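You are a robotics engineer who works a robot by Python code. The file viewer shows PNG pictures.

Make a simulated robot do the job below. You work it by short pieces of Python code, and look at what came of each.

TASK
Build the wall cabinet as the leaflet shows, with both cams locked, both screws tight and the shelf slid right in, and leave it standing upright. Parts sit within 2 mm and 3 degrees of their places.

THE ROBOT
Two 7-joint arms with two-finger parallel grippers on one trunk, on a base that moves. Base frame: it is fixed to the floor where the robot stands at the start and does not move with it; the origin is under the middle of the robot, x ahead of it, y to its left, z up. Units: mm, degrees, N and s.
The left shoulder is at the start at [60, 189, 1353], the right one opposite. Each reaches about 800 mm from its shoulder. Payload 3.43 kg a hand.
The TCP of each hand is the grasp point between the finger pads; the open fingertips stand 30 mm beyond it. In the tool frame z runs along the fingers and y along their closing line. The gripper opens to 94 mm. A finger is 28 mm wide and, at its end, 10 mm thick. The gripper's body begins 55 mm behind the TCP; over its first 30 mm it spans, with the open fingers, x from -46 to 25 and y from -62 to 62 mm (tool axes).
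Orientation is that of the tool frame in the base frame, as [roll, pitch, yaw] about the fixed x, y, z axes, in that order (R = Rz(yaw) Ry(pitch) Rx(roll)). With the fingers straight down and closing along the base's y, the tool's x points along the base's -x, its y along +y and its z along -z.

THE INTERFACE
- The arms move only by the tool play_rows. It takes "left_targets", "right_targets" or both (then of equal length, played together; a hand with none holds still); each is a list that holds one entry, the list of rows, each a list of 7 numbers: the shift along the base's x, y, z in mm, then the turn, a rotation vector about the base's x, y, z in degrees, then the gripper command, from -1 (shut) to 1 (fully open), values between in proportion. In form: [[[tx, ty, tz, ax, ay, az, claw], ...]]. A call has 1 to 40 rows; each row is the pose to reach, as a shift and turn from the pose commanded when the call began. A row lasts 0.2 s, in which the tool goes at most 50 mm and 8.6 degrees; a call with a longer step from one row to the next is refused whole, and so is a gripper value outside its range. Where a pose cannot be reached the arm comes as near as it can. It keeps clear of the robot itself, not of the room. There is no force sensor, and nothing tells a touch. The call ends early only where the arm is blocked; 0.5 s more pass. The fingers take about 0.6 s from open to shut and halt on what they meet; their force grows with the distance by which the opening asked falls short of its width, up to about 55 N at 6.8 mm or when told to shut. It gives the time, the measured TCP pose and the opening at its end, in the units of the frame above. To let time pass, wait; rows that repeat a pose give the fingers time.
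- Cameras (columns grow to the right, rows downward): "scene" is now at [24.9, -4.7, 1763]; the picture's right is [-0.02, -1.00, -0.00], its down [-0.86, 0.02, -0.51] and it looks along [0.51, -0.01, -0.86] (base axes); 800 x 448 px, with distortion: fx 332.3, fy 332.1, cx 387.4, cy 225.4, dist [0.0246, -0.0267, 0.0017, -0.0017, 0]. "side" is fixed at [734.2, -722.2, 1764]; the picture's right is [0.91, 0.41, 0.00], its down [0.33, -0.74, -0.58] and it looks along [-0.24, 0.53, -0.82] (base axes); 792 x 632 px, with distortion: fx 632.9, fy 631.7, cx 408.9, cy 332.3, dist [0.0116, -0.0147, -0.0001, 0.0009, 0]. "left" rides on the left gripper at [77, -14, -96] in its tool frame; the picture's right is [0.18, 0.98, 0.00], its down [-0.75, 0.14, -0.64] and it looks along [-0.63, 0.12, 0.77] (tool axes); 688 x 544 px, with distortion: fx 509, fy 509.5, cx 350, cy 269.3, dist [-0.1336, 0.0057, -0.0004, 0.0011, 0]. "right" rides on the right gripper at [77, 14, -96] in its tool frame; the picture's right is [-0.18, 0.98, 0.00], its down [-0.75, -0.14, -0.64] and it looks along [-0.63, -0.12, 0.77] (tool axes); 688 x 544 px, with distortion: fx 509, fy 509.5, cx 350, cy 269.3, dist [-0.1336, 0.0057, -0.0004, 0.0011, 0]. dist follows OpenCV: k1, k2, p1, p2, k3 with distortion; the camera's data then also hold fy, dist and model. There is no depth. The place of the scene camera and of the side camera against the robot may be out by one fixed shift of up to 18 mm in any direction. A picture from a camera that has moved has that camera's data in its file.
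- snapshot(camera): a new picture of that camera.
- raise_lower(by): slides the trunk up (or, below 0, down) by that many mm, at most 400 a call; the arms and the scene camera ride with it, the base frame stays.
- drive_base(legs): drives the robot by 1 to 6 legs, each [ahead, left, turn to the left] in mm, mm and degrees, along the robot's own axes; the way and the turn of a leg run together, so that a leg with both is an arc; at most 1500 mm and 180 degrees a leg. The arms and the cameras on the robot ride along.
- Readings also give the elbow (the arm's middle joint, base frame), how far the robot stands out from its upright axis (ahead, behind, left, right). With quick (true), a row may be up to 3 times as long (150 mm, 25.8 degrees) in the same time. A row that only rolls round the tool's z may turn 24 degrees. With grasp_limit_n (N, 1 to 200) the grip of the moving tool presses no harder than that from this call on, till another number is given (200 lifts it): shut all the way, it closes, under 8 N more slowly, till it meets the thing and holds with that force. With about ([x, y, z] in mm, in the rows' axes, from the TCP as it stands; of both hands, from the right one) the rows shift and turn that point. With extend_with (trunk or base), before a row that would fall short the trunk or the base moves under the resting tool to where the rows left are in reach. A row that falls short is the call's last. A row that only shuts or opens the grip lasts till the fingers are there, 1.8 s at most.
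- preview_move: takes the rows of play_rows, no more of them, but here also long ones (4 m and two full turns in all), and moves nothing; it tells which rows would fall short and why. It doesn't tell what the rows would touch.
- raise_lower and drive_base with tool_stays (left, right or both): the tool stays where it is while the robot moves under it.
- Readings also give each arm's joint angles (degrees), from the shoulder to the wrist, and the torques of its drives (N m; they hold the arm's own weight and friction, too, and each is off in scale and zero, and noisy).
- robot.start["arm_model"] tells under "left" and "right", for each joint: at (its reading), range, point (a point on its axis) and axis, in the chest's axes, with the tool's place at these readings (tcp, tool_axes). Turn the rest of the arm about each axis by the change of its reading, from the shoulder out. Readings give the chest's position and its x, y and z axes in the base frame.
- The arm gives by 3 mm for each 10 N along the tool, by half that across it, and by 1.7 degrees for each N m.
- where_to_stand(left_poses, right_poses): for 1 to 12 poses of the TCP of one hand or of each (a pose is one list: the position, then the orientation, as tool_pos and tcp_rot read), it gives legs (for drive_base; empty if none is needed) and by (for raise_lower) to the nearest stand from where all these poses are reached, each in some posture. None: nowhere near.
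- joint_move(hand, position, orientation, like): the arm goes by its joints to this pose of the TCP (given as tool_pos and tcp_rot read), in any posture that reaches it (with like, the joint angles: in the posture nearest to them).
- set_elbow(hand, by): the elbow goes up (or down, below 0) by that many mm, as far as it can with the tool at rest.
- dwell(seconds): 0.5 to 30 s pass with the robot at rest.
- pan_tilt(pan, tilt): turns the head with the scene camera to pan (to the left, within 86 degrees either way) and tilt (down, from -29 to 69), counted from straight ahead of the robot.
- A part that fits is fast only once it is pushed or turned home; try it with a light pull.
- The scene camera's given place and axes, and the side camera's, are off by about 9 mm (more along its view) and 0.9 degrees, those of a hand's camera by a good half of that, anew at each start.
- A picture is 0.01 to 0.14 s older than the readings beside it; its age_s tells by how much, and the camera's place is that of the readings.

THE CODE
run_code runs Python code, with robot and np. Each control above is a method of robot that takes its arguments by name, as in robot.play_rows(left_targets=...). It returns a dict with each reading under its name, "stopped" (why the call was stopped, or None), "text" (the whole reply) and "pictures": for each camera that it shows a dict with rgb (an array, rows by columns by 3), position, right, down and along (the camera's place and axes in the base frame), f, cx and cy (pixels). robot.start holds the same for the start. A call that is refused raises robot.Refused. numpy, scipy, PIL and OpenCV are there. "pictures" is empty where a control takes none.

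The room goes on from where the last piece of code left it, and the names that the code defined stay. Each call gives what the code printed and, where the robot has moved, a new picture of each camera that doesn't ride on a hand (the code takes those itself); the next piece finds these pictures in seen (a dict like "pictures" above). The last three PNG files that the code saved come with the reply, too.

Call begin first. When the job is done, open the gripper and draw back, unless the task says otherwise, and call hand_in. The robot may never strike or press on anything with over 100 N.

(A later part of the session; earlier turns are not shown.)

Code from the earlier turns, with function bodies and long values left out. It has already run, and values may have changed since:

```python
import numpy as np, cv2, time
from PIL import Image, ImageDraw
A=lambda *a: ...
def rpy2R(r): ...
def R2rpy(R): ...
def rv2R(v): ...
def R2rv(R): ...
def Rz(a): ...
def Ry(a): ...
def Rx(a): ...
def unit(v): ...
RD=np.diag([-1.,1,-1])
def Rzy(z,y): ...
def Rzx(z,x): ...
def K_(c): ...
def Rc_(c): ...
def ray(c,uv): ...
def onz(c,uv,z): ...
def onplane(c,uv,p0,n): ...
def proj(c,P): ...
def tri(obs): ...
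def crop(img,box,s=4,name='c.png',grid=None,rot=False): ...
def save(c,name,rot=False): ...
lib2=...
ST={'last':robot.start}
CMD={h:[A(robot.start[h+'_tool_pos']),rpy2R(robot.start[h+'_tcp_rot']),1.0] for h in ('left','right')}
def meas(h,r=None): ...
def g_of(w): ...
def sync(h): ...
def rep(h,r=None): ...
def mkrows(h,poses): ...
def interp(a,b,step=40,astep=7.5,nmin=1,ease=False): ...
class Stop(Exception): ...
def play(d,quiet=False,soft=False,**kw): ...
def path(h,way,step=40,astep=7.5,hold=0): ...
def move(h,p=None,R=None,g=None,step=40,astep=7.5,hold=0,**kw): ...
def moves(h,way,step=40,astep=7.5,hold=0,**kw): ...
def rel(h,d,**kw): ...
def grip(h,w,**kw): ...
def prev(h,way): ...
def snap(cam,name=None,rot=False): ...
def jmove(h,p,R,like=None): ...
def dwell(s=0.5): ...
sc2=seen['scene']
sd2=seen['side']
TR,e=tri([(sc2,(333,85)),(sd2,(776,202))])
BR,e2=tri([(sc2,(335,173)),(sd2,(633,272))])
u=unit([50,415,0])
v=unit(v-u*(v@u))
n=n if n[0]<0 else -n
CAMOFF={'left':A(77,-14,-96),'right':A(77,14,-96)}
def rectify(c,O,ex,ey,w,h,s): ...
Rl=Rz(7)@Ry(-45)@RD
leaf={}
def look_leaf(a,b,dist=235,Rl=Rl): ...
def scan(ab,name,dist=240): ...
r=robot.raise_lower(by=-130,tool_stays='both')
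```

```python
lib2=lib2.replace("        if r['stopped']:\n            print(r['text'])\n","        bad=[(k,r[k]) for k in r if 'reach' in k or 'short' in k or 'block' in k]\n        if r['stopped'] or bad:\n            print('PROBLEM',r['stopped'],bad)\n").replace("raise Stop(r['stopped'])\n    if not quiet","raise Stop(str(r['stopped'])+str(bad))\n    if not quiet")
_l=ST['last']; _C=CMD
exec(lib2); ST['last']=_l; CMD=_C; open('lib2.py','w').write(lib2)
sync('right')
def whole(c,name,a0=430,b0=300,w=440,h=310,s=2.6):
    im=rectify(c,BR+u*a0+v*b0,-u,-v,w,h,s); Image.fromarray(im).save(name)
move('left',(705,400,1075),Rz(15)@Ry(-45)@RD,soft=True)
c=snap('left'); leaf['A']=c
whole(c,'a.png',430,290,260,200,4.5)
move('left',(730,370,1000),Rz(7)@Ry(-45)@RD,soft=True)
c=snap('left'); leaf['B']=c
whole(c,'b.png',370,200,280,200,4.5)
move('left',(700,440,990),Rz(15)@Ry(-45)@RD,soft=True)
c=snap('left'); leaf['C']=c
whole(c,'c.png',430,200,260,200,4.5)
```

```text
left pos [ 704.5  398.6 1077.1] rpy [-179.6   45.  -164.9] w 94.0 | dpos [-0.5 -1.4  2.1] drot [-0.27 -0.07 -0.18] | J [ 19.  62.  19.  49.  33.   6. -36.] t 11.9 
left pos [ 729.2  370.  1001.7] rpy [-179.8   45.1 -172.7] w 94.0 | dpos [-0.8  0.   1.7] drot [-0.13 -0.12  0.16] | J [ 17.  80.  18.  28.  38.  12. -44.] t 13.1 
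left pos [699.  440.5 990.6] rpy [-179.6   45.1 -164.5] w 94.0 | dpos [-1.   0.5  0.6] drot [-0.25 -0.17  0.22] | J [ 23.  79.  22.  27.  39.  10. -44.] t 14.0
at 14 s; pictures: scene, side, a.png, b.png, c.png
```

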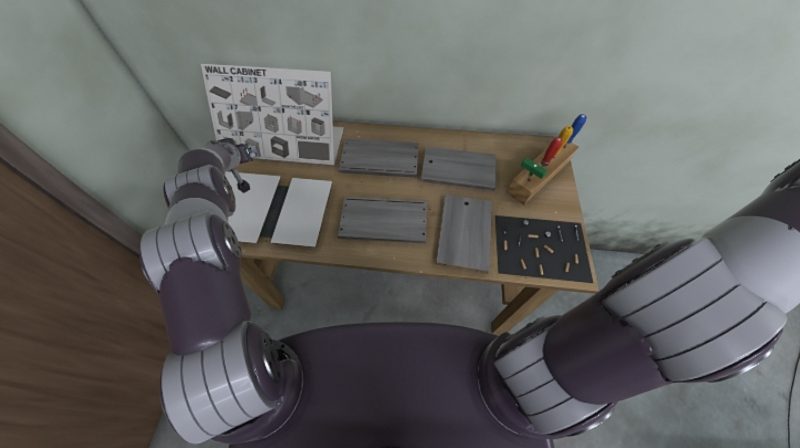

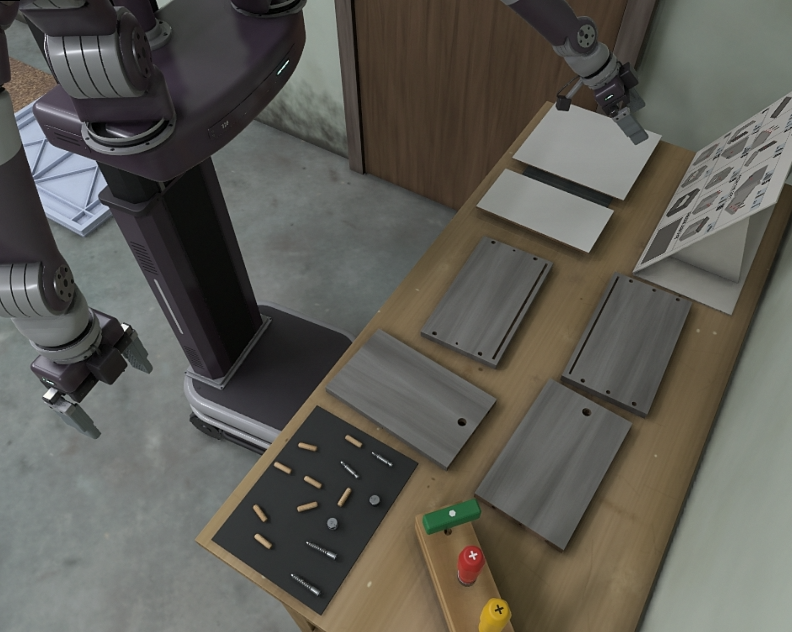

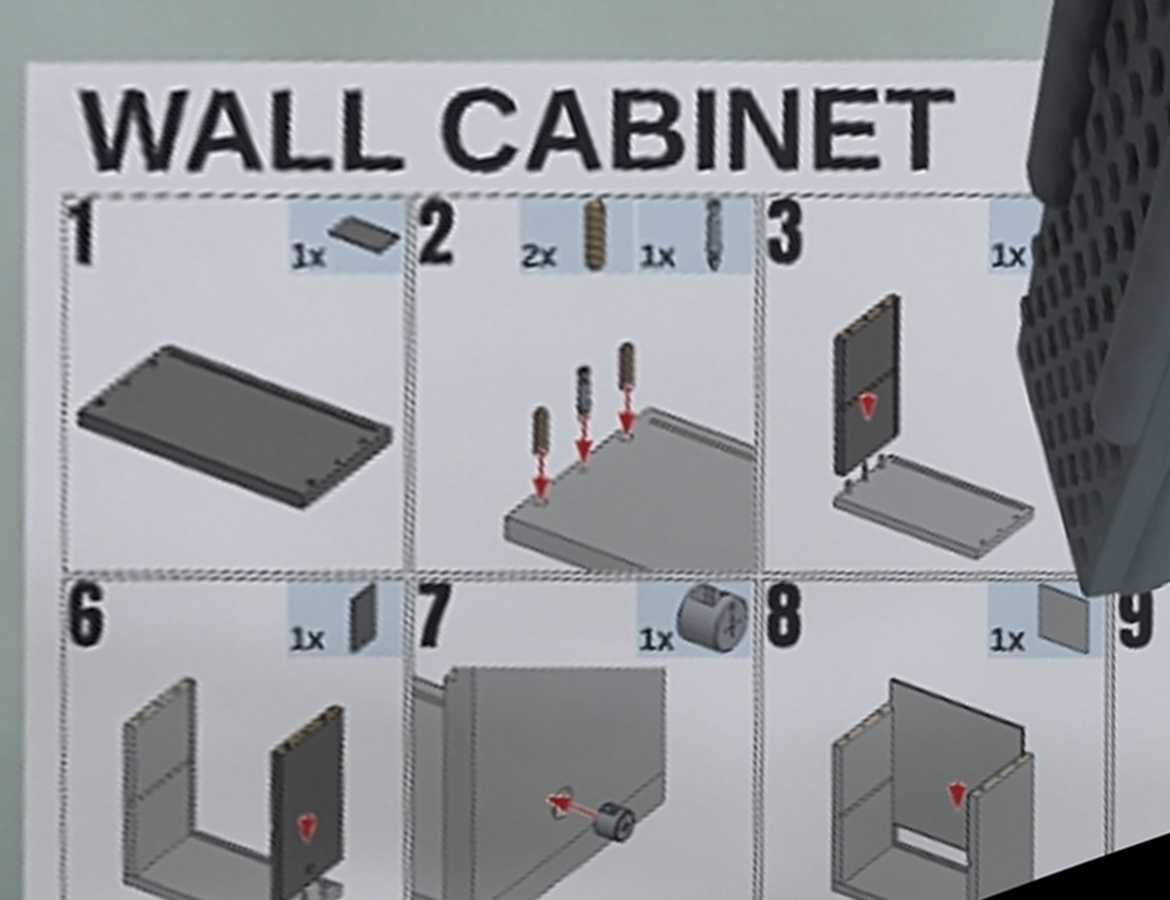

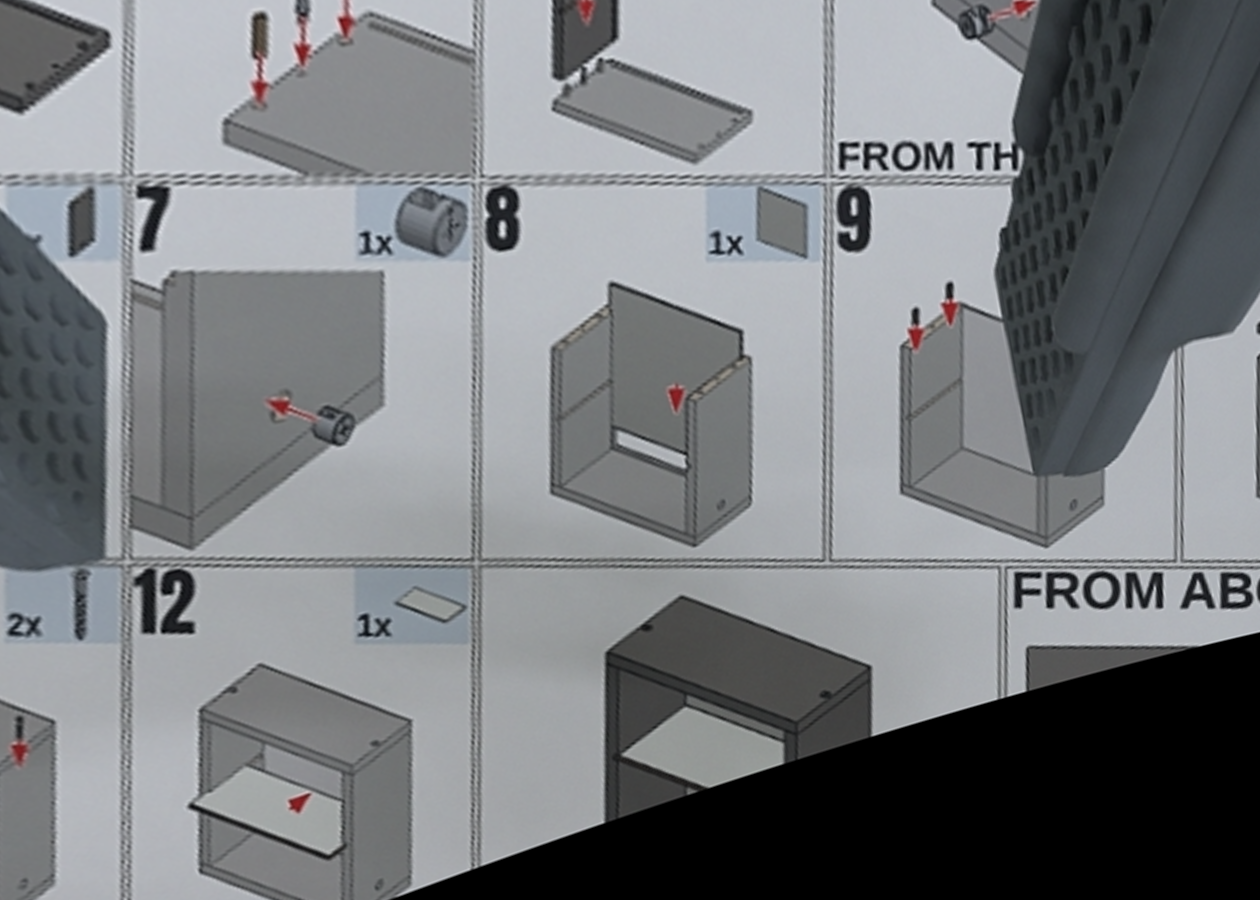

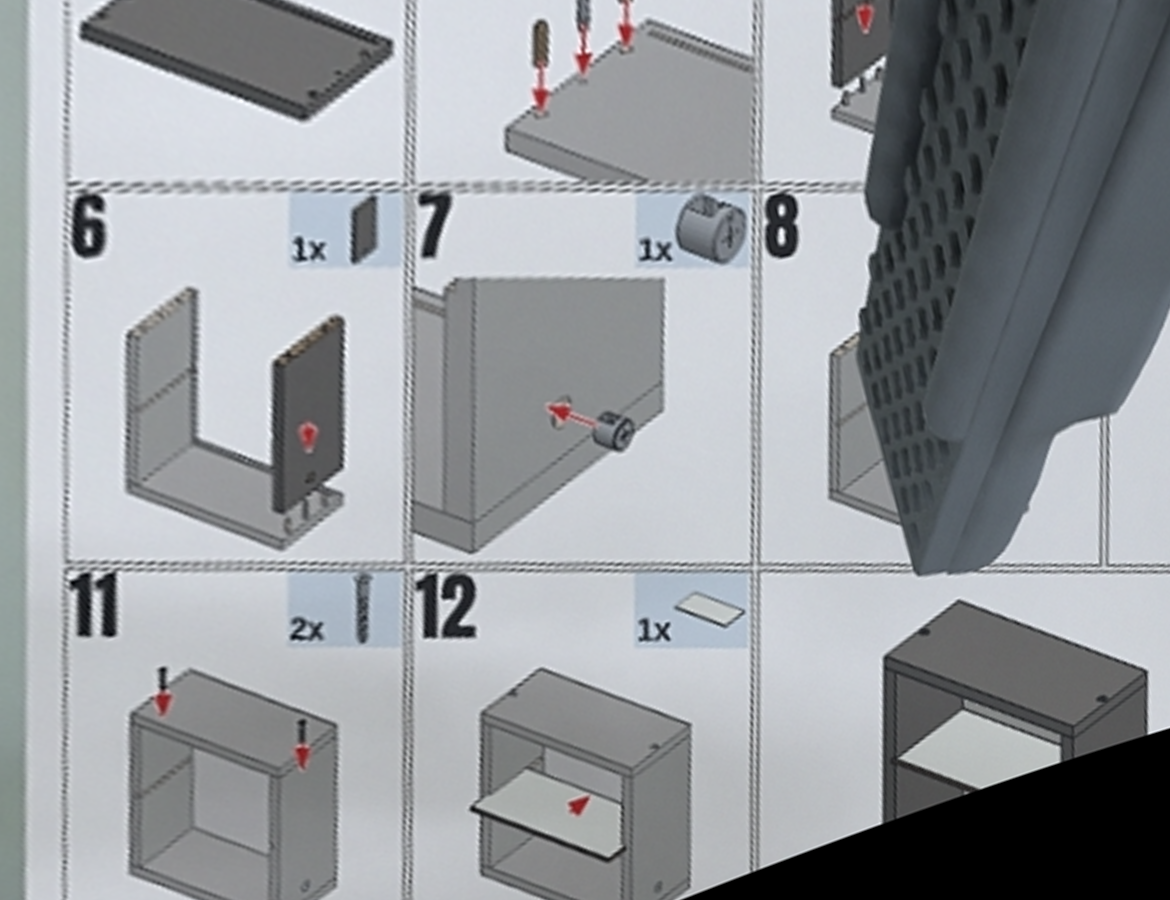

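```python
move('left',(730,260,985),Rz(7)@Ry(-42)@RD,soft=True)
c=snap('left'); leaf['D']=c
whole(c,'a.png',240,200,250,200,4.5)
move('left',(715,270,945),Rz(7)@Ry(-30)@RD,soft=True)
c=snap('left'); leaf['E']=c
whole(c,'b.png',280,120,290,150,4.5)
```

```text
left pos [728.6 258.4 986.2] rpy [-178.9   42.6 -172.3] w 94.0 | dpos [-1.4 -1.6  1.2] drot [-0.73 -0.7  -0.04] | J [  6.  89. -12.  59.  22.   0. -21.] t 15.8 
left pos [713.3 270.1 948. ] rpy [-179.    30.9 -172.6] w 94.0 | dpos [-1.7  0.1  3. ] drot [-0.74 -1.   -0.11] | J [  8.  98. -14.  44.   3.  20.  -3.] t 17.3
at 17 s; pictures: scene, side, a.png, b.png
```

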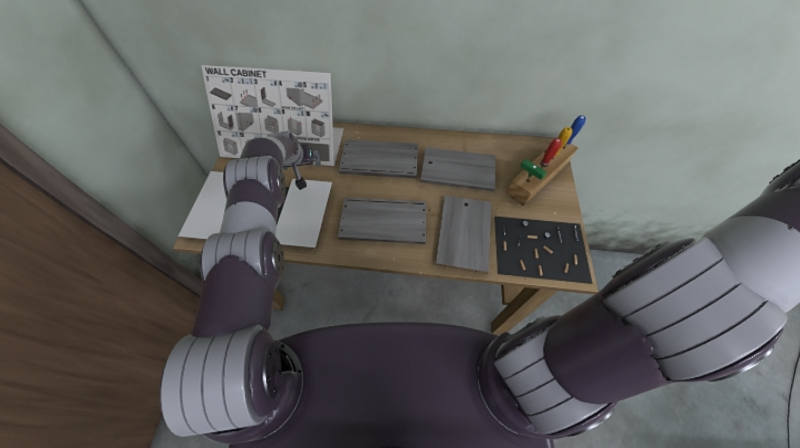

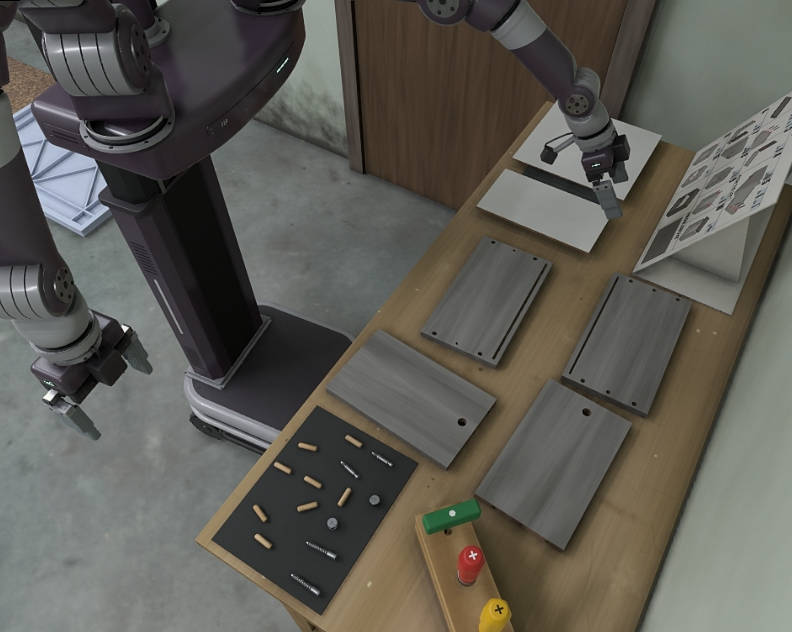

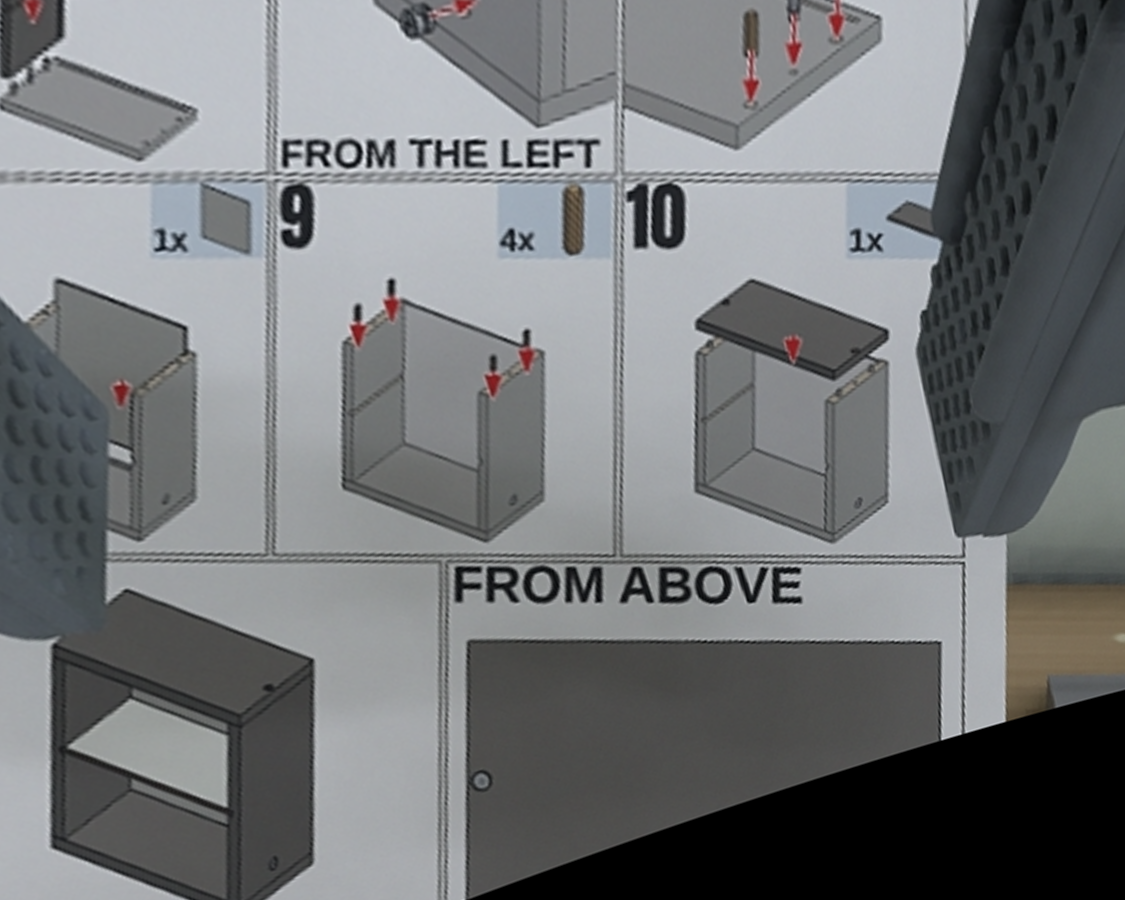

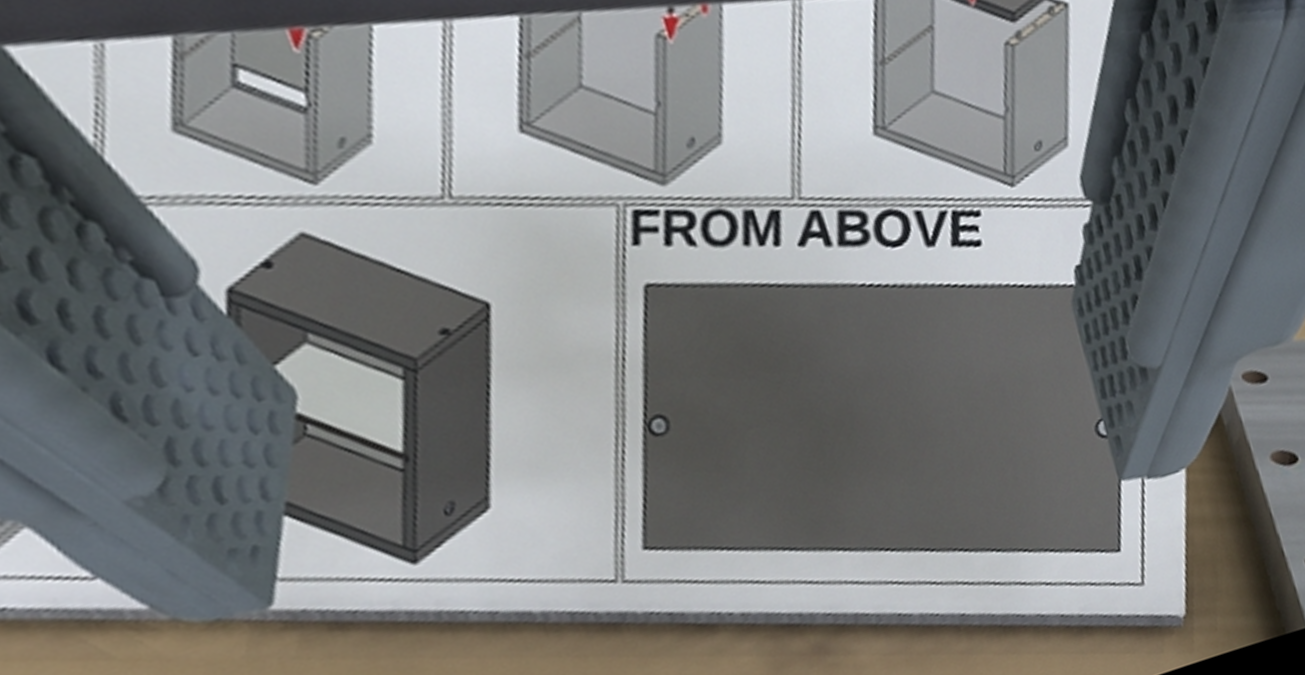

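```python
import datetime; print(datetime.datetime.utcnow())
SV={}
move('left',(600,330,1020),Ry(20)@RD)
c=snap('left','a.png',True); SV['w1']=c
move('left',(480,330,920),Ry(-5)@RD)
move('left',(400,330,900),Ry(-25)@RD)
c=snap('left','b.png',True); SV['w2']=c
move('left',(560,30,1020),Ry(20)@RD)
c=snap('left','c.png',True); SV['b1']=c
```

```text
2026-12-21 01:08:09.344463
PROBLEM None [('left hand out of reach, approached as far as the arm can', 'row 4 (row 4: joint 6 at its end (1 is at the shoulder); short by 20.0 mm and 7.0 degrees)')]
left pos [662.2 294.7 980.9] rpy [ 180.     9.5 -175.6] w 94.0 | dpos [ 62.2 -35.3 -39.1] drot [  1.13 -29.49   4.3 ] | J [ 10.  98. -16.  34.   1.  54.  -7.] t 18.7 
Traceback (most recent call last):
  File "code9", line 4, in <module>
    move('left',(600,330,1020),Ry(20)@RD)
    ~~~~^^^^^^^^^^^^^^^^^^^^^^^^^^^^^^^^^
Stop: None[('left hand out of reach, approached as far as the arm can', 'row 4 (row 4: joint 6 at its end (1 is at the shoulder); short by 20.0 mm and 7.0 degrees)')]
at 19 s; pictures: scene, side
```

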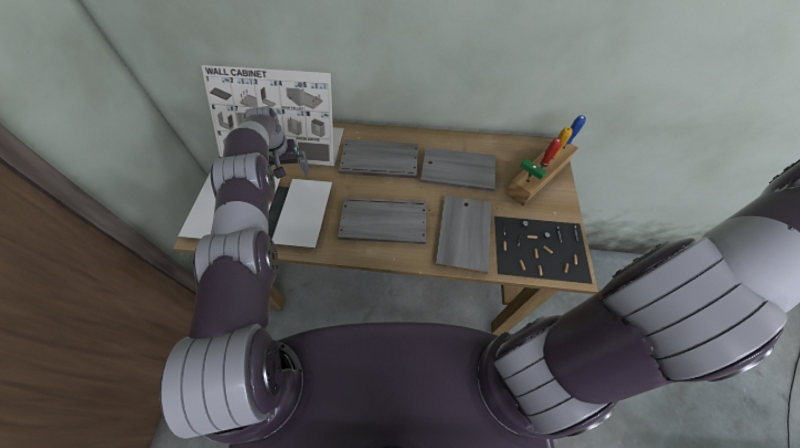

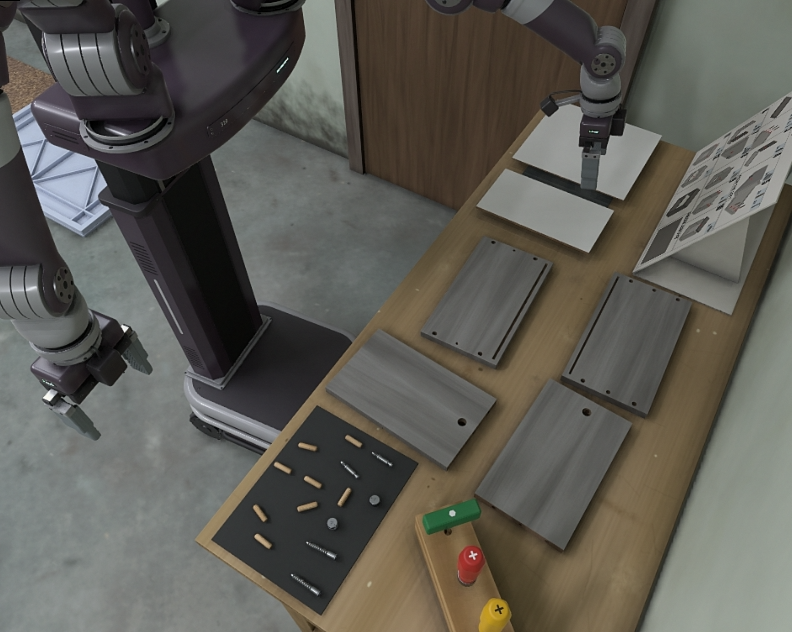

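```python
lib3=r'''
from scipy.optimize import least_squares
AM=robot.start['arm_model']
def fk(h,q,full=False):
    m=AM[h]; R=np.eye(3); t=np.zeros(3); pts=[]
    for i in range(7):
        ax=unit(m['axis'][i]); p=A(m['point'][i]); pts.append(R@p+t)
        Ri=rv2R(ax*(q[i]-m['at'][i])); t=t+R@(p-Ri@p); R=R@Ri
    P=R@A(m['tcp'])+t; Rt=R@A(m['tool_axes']).T
    return (P,Rt,pts) if full else (P,Rt)
def chest(r=None):
    r=r or ST['last']; return A(r['chest position']),A(r['chest axes']).T
def ik(h,p,R,q0=None,ch=None,margin=2,w=0.002):
    cp,cR=ch if ch is not None else chest()
    pl=cR.T@(A(p)-cp); Rl=cR.T@R
    rg=A(AM[h]['range']); lo=rg[:,0]+margin; hi=rg[:,1]-margin
    if q0 is None: q0=A(ST['last'][h+'_joint angles'])
    q0=np.clip(q0,lo+.01,hi-.01)
    def f(q):
        P,Rt=fk(h,q); return np.r_[P-pl,R2rv(Rt@Rl.T)*3,(q-q0)*w]
    s=least_squares(f,q0,bounds=(lo,hi),max_nfev=60)
    return s.x,float(np.linalg.norm(s.fun[:6]))
def ikall(h,p,R,ch=None,n=8):
    rg=A(AM[h]['range']); rs=np.random.RandomState(0); out=[]
    for i in range(n):
        q0=None if i==0 else rg[:,0]+(rg[:,1]-rg[:,0])*rs.uniform(.15,.85,7)
        q,e=ik(h,p,R,q0,ch); out.append((round(e,1),q.round(0)))
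    out.sort(key=lambda x:x[0]); return out
def ok(h,way,verbose=True):
    cur=tuple(CMD[h]); ps=[]
    for w in way:
        w=list(w)+[None]*2
        nx=(np.array(w[0],float) if w[0] is not None else cur[0],w[1] if w[1] is not None else cur[1],cur[2]); ps+=interp(cur,nx,100,25); cur=nx
    r=robot.preview_move(**{h+'_targets':[[[float(x) for x in row] for row in mkrows(h,ps)]]})
    good='every row is in reach' in r['text']
    if not good and verbose: print('PREVIEW',r['text'])
    return good
def go(h,p=None,R=None,g=None,**kw):
    if not ok(h,[(p,R)]): raise Stop('preview')
    return move(h,p,R,g,**kw)
def gos(h,way,**kw):
    if not ok(h,way): raise Stop('preview')
    return moves(h,way,**kw)
def trunk(by,**kw):
    r=robot.raise_lower(by=by,**kw); ST['last']=r
    for h in CMD: sync(h)
    print('chest',r['chest position'],r['stopped'],[(k,r[k]) for k in r if 'reach' in k]); return r
def drive(legs,**kw):
    r=robot.drive_base(legs=legs,**kw); ST['last']=r
    for h in CMD: sync(h)
    print('base',r['robot x, y, heading'],'chest',r['chest position'],r['stopped'],[(k,r[k]) for k in r if 'reach' in k]); return r
'''
open('lib3.py','w').write(lib3); exec(lib3)
for h in ('left','right'):
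    P_,R_=fk(h,A(ST['last'][h+'_joint angles'])); cp,cR=chest(); print(cp+cR@P_,R2rpy(cR@R_),meas(h)[0])
q=A(0,0,0,0,0,0,0); print(fk('left',q,True))
go('left',(540,330,1020),Ry(10)@RD)
c=snap('left','a.png',True); SV['w1']=c
gos('left',[((480,330,920),Ry(-5)@RD),((400,330,900),Ry(-25)@RD)])
c=snap('left','b.png',True); SV['w2']=c
gos('left',[((420,330,1000),RD),((520,30,1020),Ry(10)@RD)])
c=snap('left','c.png',True); SV['b1']=c
```

```text
[661.78 297.38 982.17] [-179.93    9.62 -175.6 ] [662.2 294.7 980.9]
[ 222.39 -506.09 1070.91] [ 179.97   -0.07 -180.  ] [ 223.8 -507.8 1070.4]
(array([ 57.44, 192.35, 793.16]), array([[ 1., -0., -0.],
       [ 0.,  1.,  0.],
       [ 0., -0.,  1.]]), [array([ 58.4, 190.9, -99.8]), array([ 58.32, 191.01,   0.2 ]), array([ 58.15, 191.29, 158.9 ]), array([ 92.64, 191.58, 317.73]), array([ 57.82, 191.68, 404.24]), array([ 57.62, 191.98, 588.16]), array([ 57.57, 192.13, 658.16])])
PREVIEW left hand would fall short: row 2 (row 2: joint 6 at its end (1 is at the shoulder); short by 15.0 mm and 3.0 degrees; the last pose is in reach with the trunk moved by 50.0 mm; with extend_with the robot looks for a place from which the rows are in reach)
Traceback (most recent call last):
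  File "code10", line 58, in <module>
    go('left',(540,330,1020),Ry(10)@RD)
    ~~^^^^^^^^^^^^^^^^^^^^^^^^^^^^^^^^^
Stop: preview
at 19 s; pictures: scene, side
```

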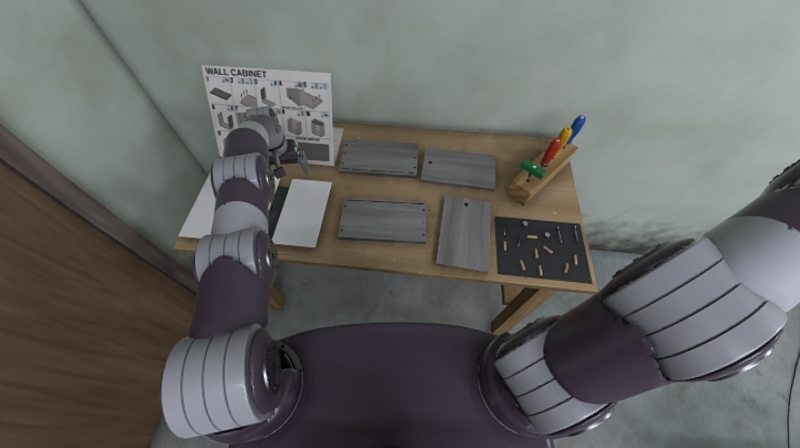

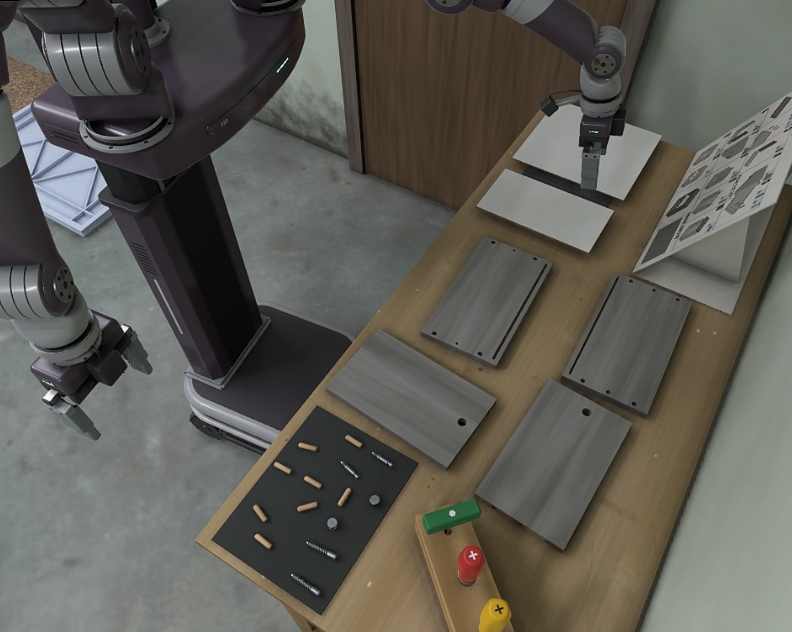

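```python
go('left',(500,330,1000),RD)
c=snap('left','a.png',True); SV['w1']=c
gos('left',[((400,330,900),Ry(-25)@RD)])
c=snap('left','b.png',True); SV['w2']=c
gos('left',[((420,330,1000),RD),((520,30,1020),RD)])
c=snap('left','c.png',True); SV['b1']=c
```

```text
left pos [500.4 329.7 998.3] rpy [ 180.    -0.3 -180. ] w 94.0 | dpos [ 0.4 -0.3 -1.7] drot [0.  0.3 0. ] | J [ 18.  61.   3.  86.  -0.  30. -18.] t 20.3 
left pos [399.9 329.7 899.1] rpy [-179.8   24.9  179.8] w 94.0 | dpos [-0.1 -0.3 -0.9] drot [-0.18  0.1  -0.28] | J [  30.   25.   94.   47.  122.   14. -150.] t 22.1 
PREVIEW left hand would fall short: row 2 (row 2: the arm can't take that pose from this posture; short by 31.0 mm and 7.0 degrees; another posture of the arm reaches the last pose; with extend_with the robot looks for a place from which the rows are in reach)
Traceback (most recent call last):
  File "code11", line 6, in <module>
    gos('left',[((420,330,1000),RD),((520,30,1020),RD)])
    ~~~^^^^^^^^^^^^^^^^^^^^^^^^^^^^^^^^^^^^^^^^^^^^^^^^^
Stop: preview
at 22 s; pictures: scene, side, a.png, b.png
```

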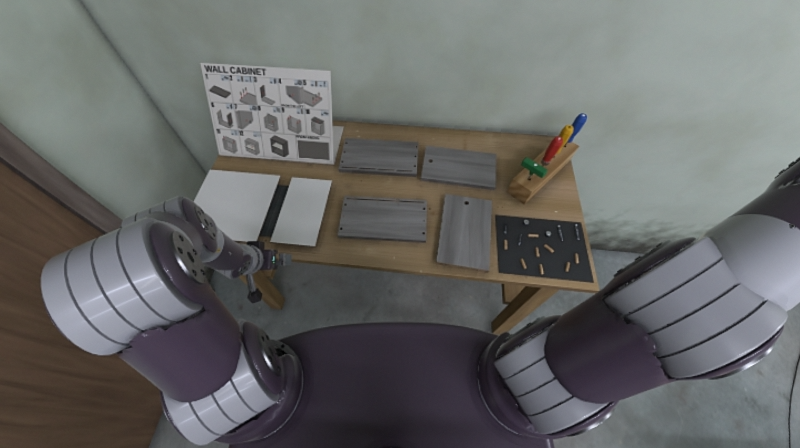

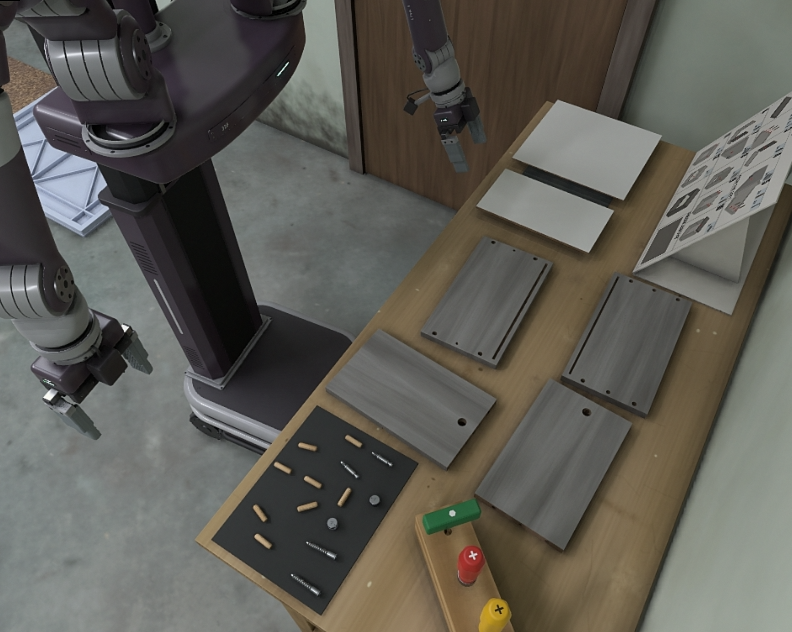

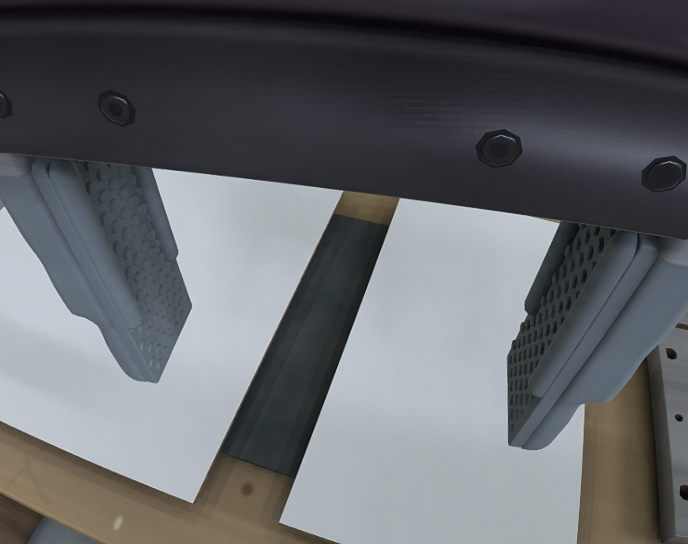

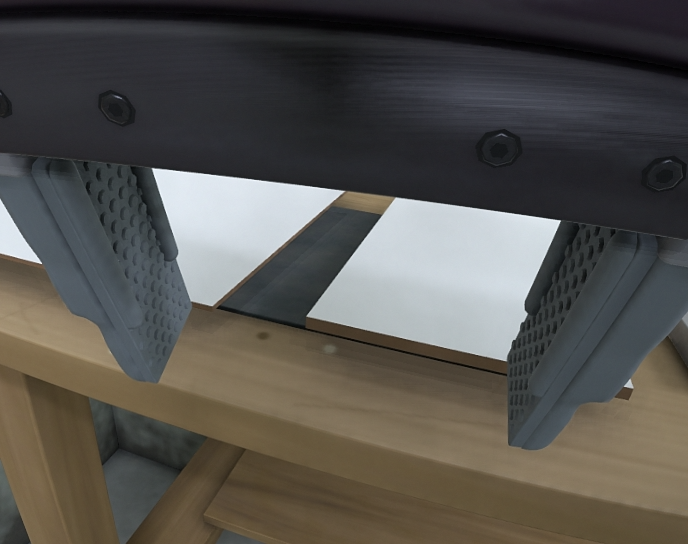

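```python
go('left',(400,330,970),Ry(-25)@RD)
q,e=ik('left',(480,250,1020),RD,A(10,50,10,90,0,30,-10)); print(q,e)
jmove('left',(480,250,1020),RD,like=q)
go('left',(520,30,1020),RD)
c=snap('left','a.png',True); SV['b1']=c
go('left',(500,70,930),RD)
c=snap('left','b.png',True); SV['b2']=c
go('left',(500,-70,930),RD)
c=snap('left','c.png',True); SV['b3']=c
```

```text
left pos [399.2 331.4 970. ] rpy [-179.9   24.9  179.8] w 94.0 | dpos [-0.8  1.4  0. ] drot [-0.09  0.1  -0.24] | J [  30.   12.   86.   67.  118.   14. -146.] t 23.1 
[ 8.02 49.53 12.2  92.94 -0.17 25.32 -7.87] 1.9021515866545942e-05
left pos [ 479.   249.1 1021.1] rpy [180.    0.1 179.9] w 94.0 | dpos [-1.  -0.9  1.1] drot [-0.  -0.1 -0.1] | J [ 8. 45. 24. 85.  0. 26. -8.] t 25.6 
left pos [ 519.3   28.9 1018.9] rpy [-180.    -0.1  180. ] w 94.0 | dpos [-0.7 -1.1 -1.1] drot [-0.   0.1 -0. ] | J [-19.  56.  17.  69.   0.  37.  19.] t 27.4 
left pos [500.7  69.6 930.6] rpy [-179.9   -0.1  179.9] w 94.0 | dpos [ 0.7 -0.4  0.6] drot [-0.1  0.1 -0.1] | J [-15.  64.  22.  68.   0.  26.  15.] t 28.5 
left pos [499.2 -70.6 930. ] rpy [-180.    -0.1  179.9] w 94.0 | dpos [-0.8 -0.6  0. ] drot [ 0.   0.1 -0.1] | J [-30.  75.  14.  53.   0.  38.  30.] t 29.9
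at 30 s; pictures: scene, side, a.png, b.png, c.png
```

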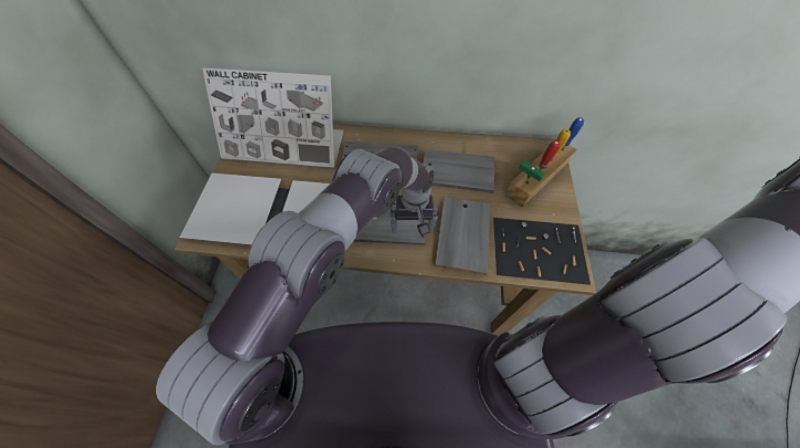

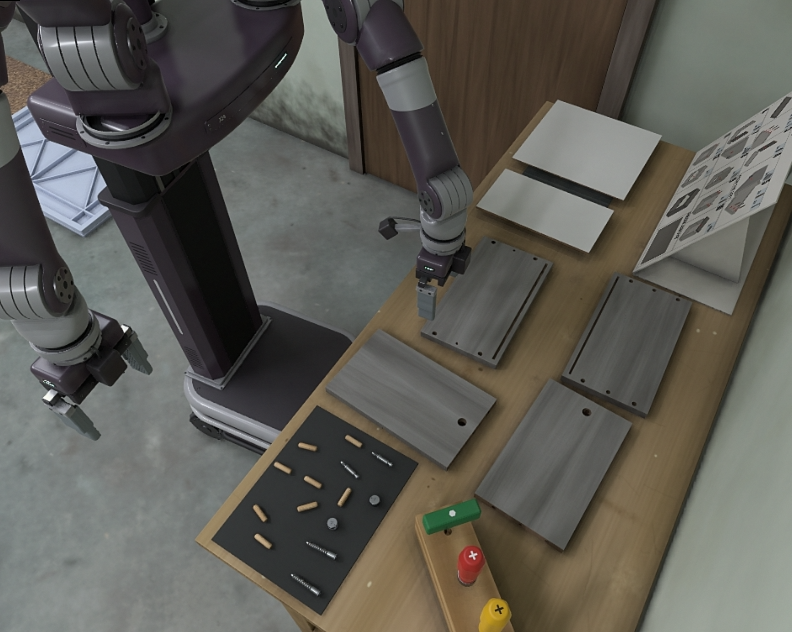

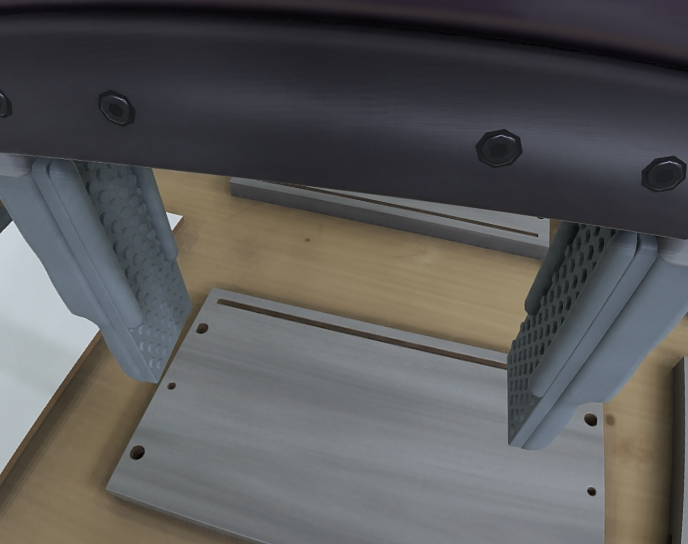

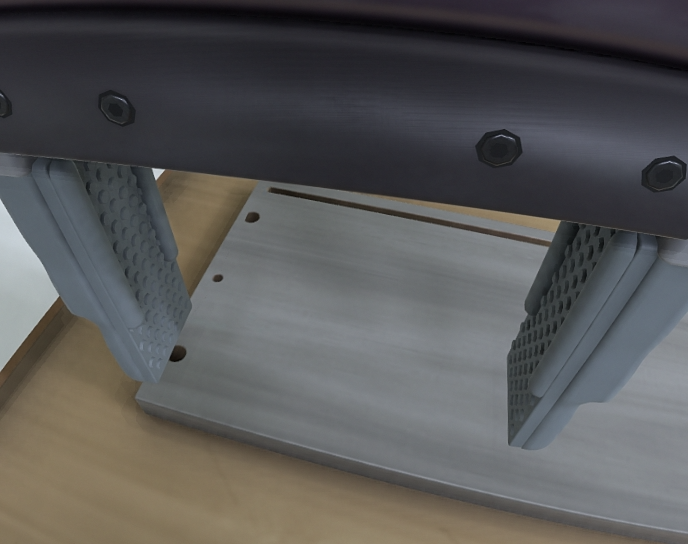

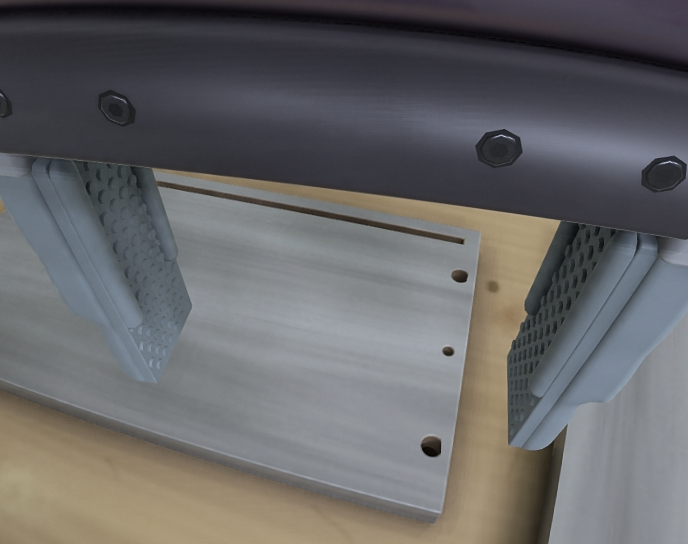

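```python
def unrot(u,v): return (687-u,543-v)
H0={}
for nm,(a,b) in {'LF':(138,453),'LM':(172,386),'LB':(202,328),'RB':(590,420),'RM':(592,492)}.items():
    H0[nm]=onz(SV['b1'],unrot(a,b),841)
print(H0)
print('LB',tri([(SV['b1'],unrot(202,328)),(SV['b2'],unrot(252,217))]))
print('RB',tri([(SV['b1'],unrot(590,420)),(SV['b3'],unrot(459,276))]))
print('RF',onz(SV['b3'],unrot(431,446),841))
for k in SV:
    c=SV[k]; p,R=c['tcp']; print(k,R.T@(c['position']-p),R2rv(R.T@Rc_(c)))
CAL={'left':[SV['b1'],SV['b2'],SV['b3']],'right':[]}
def viewpose(h,T,R,dist,pix=(340,150)):
    dt=unit(A(-0.63,0.12 if h=='left' else -0.12,0.77)+A(-0.75,0.14 if h=='left' else -0.14,-0.64)*((pix[1]-269)/509)+A(0.18 if h=='left' else -0.18,0.98,0)*((pix[0]-350)/509))
    return A(T)-R@dt*dist-R@CAMOFF[h]
Tl=(H0['LF']+H0['LB'])/2
for yaw,pit,rol,d in [(0,0,0,190),(45,0,0,190),(90,0,0,190),(-45,0,0,190),(-90,0,0,190),(-130,0,0,200),(-90,0,0,260),(0,-12,0,200),(0,0,15,200),(0,0,-15,200),(0,8,0,180)]:
    R=Rz(yaw)@Ry(pit)@Rx(rol)@RD; p=viewpose('left',Tl,R,d)
    print(yaw,pit,rol,p,ik('left',p,R,A(-15,64,22,68,0,26,15+yaw)))
```

```text
{'LF': array([519.28, 144.28, 841.  ]), 'LM': array([563.31, 140.52, 841.  ]), 'LB': array([607.19, 136.78, 841.  ]), 'RB': array([ 585.12, -109.87,  841.  ]), 'RM': array([ 541.56, -107.26,  841.  ])}
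LB (array([606.48, 135.02, 841.52]), [1.4, 1.4])
RB (array([ 590.36, -114.65,  832.73]), [1.17, 1.17])
RF [ 498.35 -106.94  841.  ]
w1 [ 77.11 -14.6  -97.8 ] [-33.29 -27.65  76.13]
w2 [ 75.62 -13.72 -97.24] [-33.31 -27.37  75.9 ]
b1 [ 77.17 -13.8  -97.87] [-33.38 -27.51  76.01]
b2 [ 77.34 -15.7  -96.94] [-33.2  -27.56  75.86]
b3 [ 77.14 -14.53 -96.67] [-33.29 -27.66  75.88]
0 0 0 [555.69 141.98 914.69] (array([-5.44, 76.54, 14.09, 53.8 ,  0.01, 35.55,  5.43]), 8.918378286471441e-05)
45 0 0 [556.88 136.22 914.69] (array([-6.08, 76.98, 13.74, 53.27,  0.01, 35.99, 51.07]), 9.246328104917398e-05)
90 0 0 [561.79 132.98 914.69] (array([-6.39, 78.33, 12.66, 51.65,  0.01, 37.34, 96.38]), 0.0001054875928711354)
-45 0 0 [558.93 146.89 914.69] (array([ -4.85,  77.24,  13.53,  52.95,   0.01,  36.25, -40.16]), 9.631419453290077e-05)
-90 0 0 [564.69 148.08 914.69] (array([ -4.66,  78.72,  12.36,  51.18,   0.01,  37.72, -85.35]), 0.00011110932959074178)
-130 0 0 [571.55 149.21 923.62] (array([  -4.47,   78.74,   11.38,   50.29,    0.01,   39.57, -125.54]), 0.00012214802870054155)
-90 0 0 [560.06 179.22 977.21] (array([ -1.15,  65.76,  15.39,  60.94,   0.01,  37.89, -88.86]), 6.851319755368604e-05)
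0 -12 0 [534.33 141.32 919.32] (array([-6.33, 63.23, 26.19, 68.49, -7.38, 10.23, 13.45]), 6.475979918768259e-05)
0 0 15 [551.24 119.91 921.01] (array([-13.98,  78.44,  13.33,  50.34, -21.36,  43.6 ,  30.26]), 0.00011539171240804615)
0 0 -15 [551.24 162.68 920.6 ] (array([  3.09,  73.9 ,  18.78,  52.5 ,  24.69,  38.25, -23.05]), 0.00016060592537934815)
0 8 0 [569.19 142.64 905.56] (array([ -4.95,  98.28, -12.3 ,  48.18,   0.86,  53.  ,   4.39]), 2.6770724029980224)
at 30 s; pictures: none, as the robot has not moved
```

```python
for yaw,pit,rol,d in [(0,0,0,190),(45,0,0,190),(90,0,0,190),(45,0,0,250),(-45,0,0,190),(-90,0,0,190),(-130,0,0,200),(-90,0,0,260),(0,-12,0,200),(0,0,15,200),(0,0,-15,200)]:
    R=Rz(yaw)@Ry(pit)@Rx(rol)@RD; p=viewpose('left',Tl,R,d)
    go('left',p,R,quiet=True)
    c=snap('left'); CAL['left'].append(c)
    p,R=c['tcp']; print(p-CMD['left'][0],R.T@(c['position']-p),R2rv(R.T@Rc_(c)), CMD['left'][1].T@(c['position']-CMD['left'][0]))
Tr=(H0['RF']+H0['RB'])/2 if 'RF' in H0 else A(543,-107,841)
for yaw,pit,rol,d in [(0,-8,0,200),(-45,0,0,190),(45,0,0,190)]:
    R=Rz(yaw)@Ry(pit)@Rx(rol)@RD; p=viewpose('left',Tr,R,d)
    go('left',p,R,quiet=True)
    c=snap('left'); CAL['left'].append(c)
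def sheet(cs,name,ncol=4,s=0.5):
    ims=[cv2.resize(c['rgb'] if isinstance(c,dict) else c,None,fx=s,fy=s,interpolation=cv2.INTER_AREA if s<1 else cv2.INTER_CUBIC) for c in cs]
    while len(ims)%ncol: ims.append(ims[0]*0)
    Image.fromarray(np.vstack([np.hstack(ims[i:i+ncol]) for i in range(0,len(ims),ncol)])).save(name)
sheet(CAL['left'][1:],'a.png')
```

```text
[ 0.11  0.82 -1.49] [ 77.25 -15.51 -97.85] [-33.19 -27.42  75.88] [ 77.19 -14.08 -96.41]
[-0.08 -0.22  1.01] [ 75.66 -13.68 -97.07] [-33.35 -27.73  75.89] [ 75.94 -13.89 -98.01]
[-0.49  0.52  0.51] [ 76.33 -15.3  -95.51] [-33.25 -27.68  75.92] [ 75.98 -15.31 -95.81]
[-1.2  -0.34  0.82] [ 76.51 -15.01 -97.38] [-33.3  -27.58  75.97] [ 78.16 -13.96 -97.82]
[-0.93  1.11  0.71] [ 75.62 -14.91 -95.55] [-33.3  -27.58  76.02] [ 76.54 -14.58 -96.71]
[-1.19  0.12 -0.59] [ 76.16 -14.3  -95.99] [-33.25 -27.68  76.03] [ 75.92 -15.29 -95.71]
[-0.15 -0.91  0.78] [ 76.96 -14.88 -95.39] [-33.07 -27.75  75.85] [ 76.08 -14.17 -96.28]
[-0.16  1.28 -0.91] [ 74.39 -14.47 -97.57] [-33.12 -27.64  76.05] [ 75.28 -15.06 -96.89]
[0.47 0.58 0.78] [ 76.82 -15.14 -96.11] [-33.3  -27.7   75.99] [ 75.8  -14.72 -97.06]
[-0.34  0.99  0.29] [ 77.27 -15.29 -96.51] [-33.2  -27.52  75.92] [ 77.14 -14.32 -96.9 ]
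[ 0.96  0.52 -0.5 ] [ 77.12 -13.88 -96.  ] [-33.15 -27.71  75.93] [ 75.64 -13.89 -95.97]
PREVIEW left hand would fall short: row 1, 2, 3, 4 (row 1: joint 6 at its end (1 is at the shoulder); short by 4.0 mm and 23.0 degrees; the last pose is in reach with the trunk moved by -50.0 mm; with extend_with the robot looks for a place from which the rows are in reach)
Traceback (most recent call last):
  File "code14", line 10, in <module>
    go('left',p,R,quiet=True)
    ~~^^^^^^^^^^^^^^^^^^^^^^^
Stop: preview
at 54 s; pictures: scene, side
```

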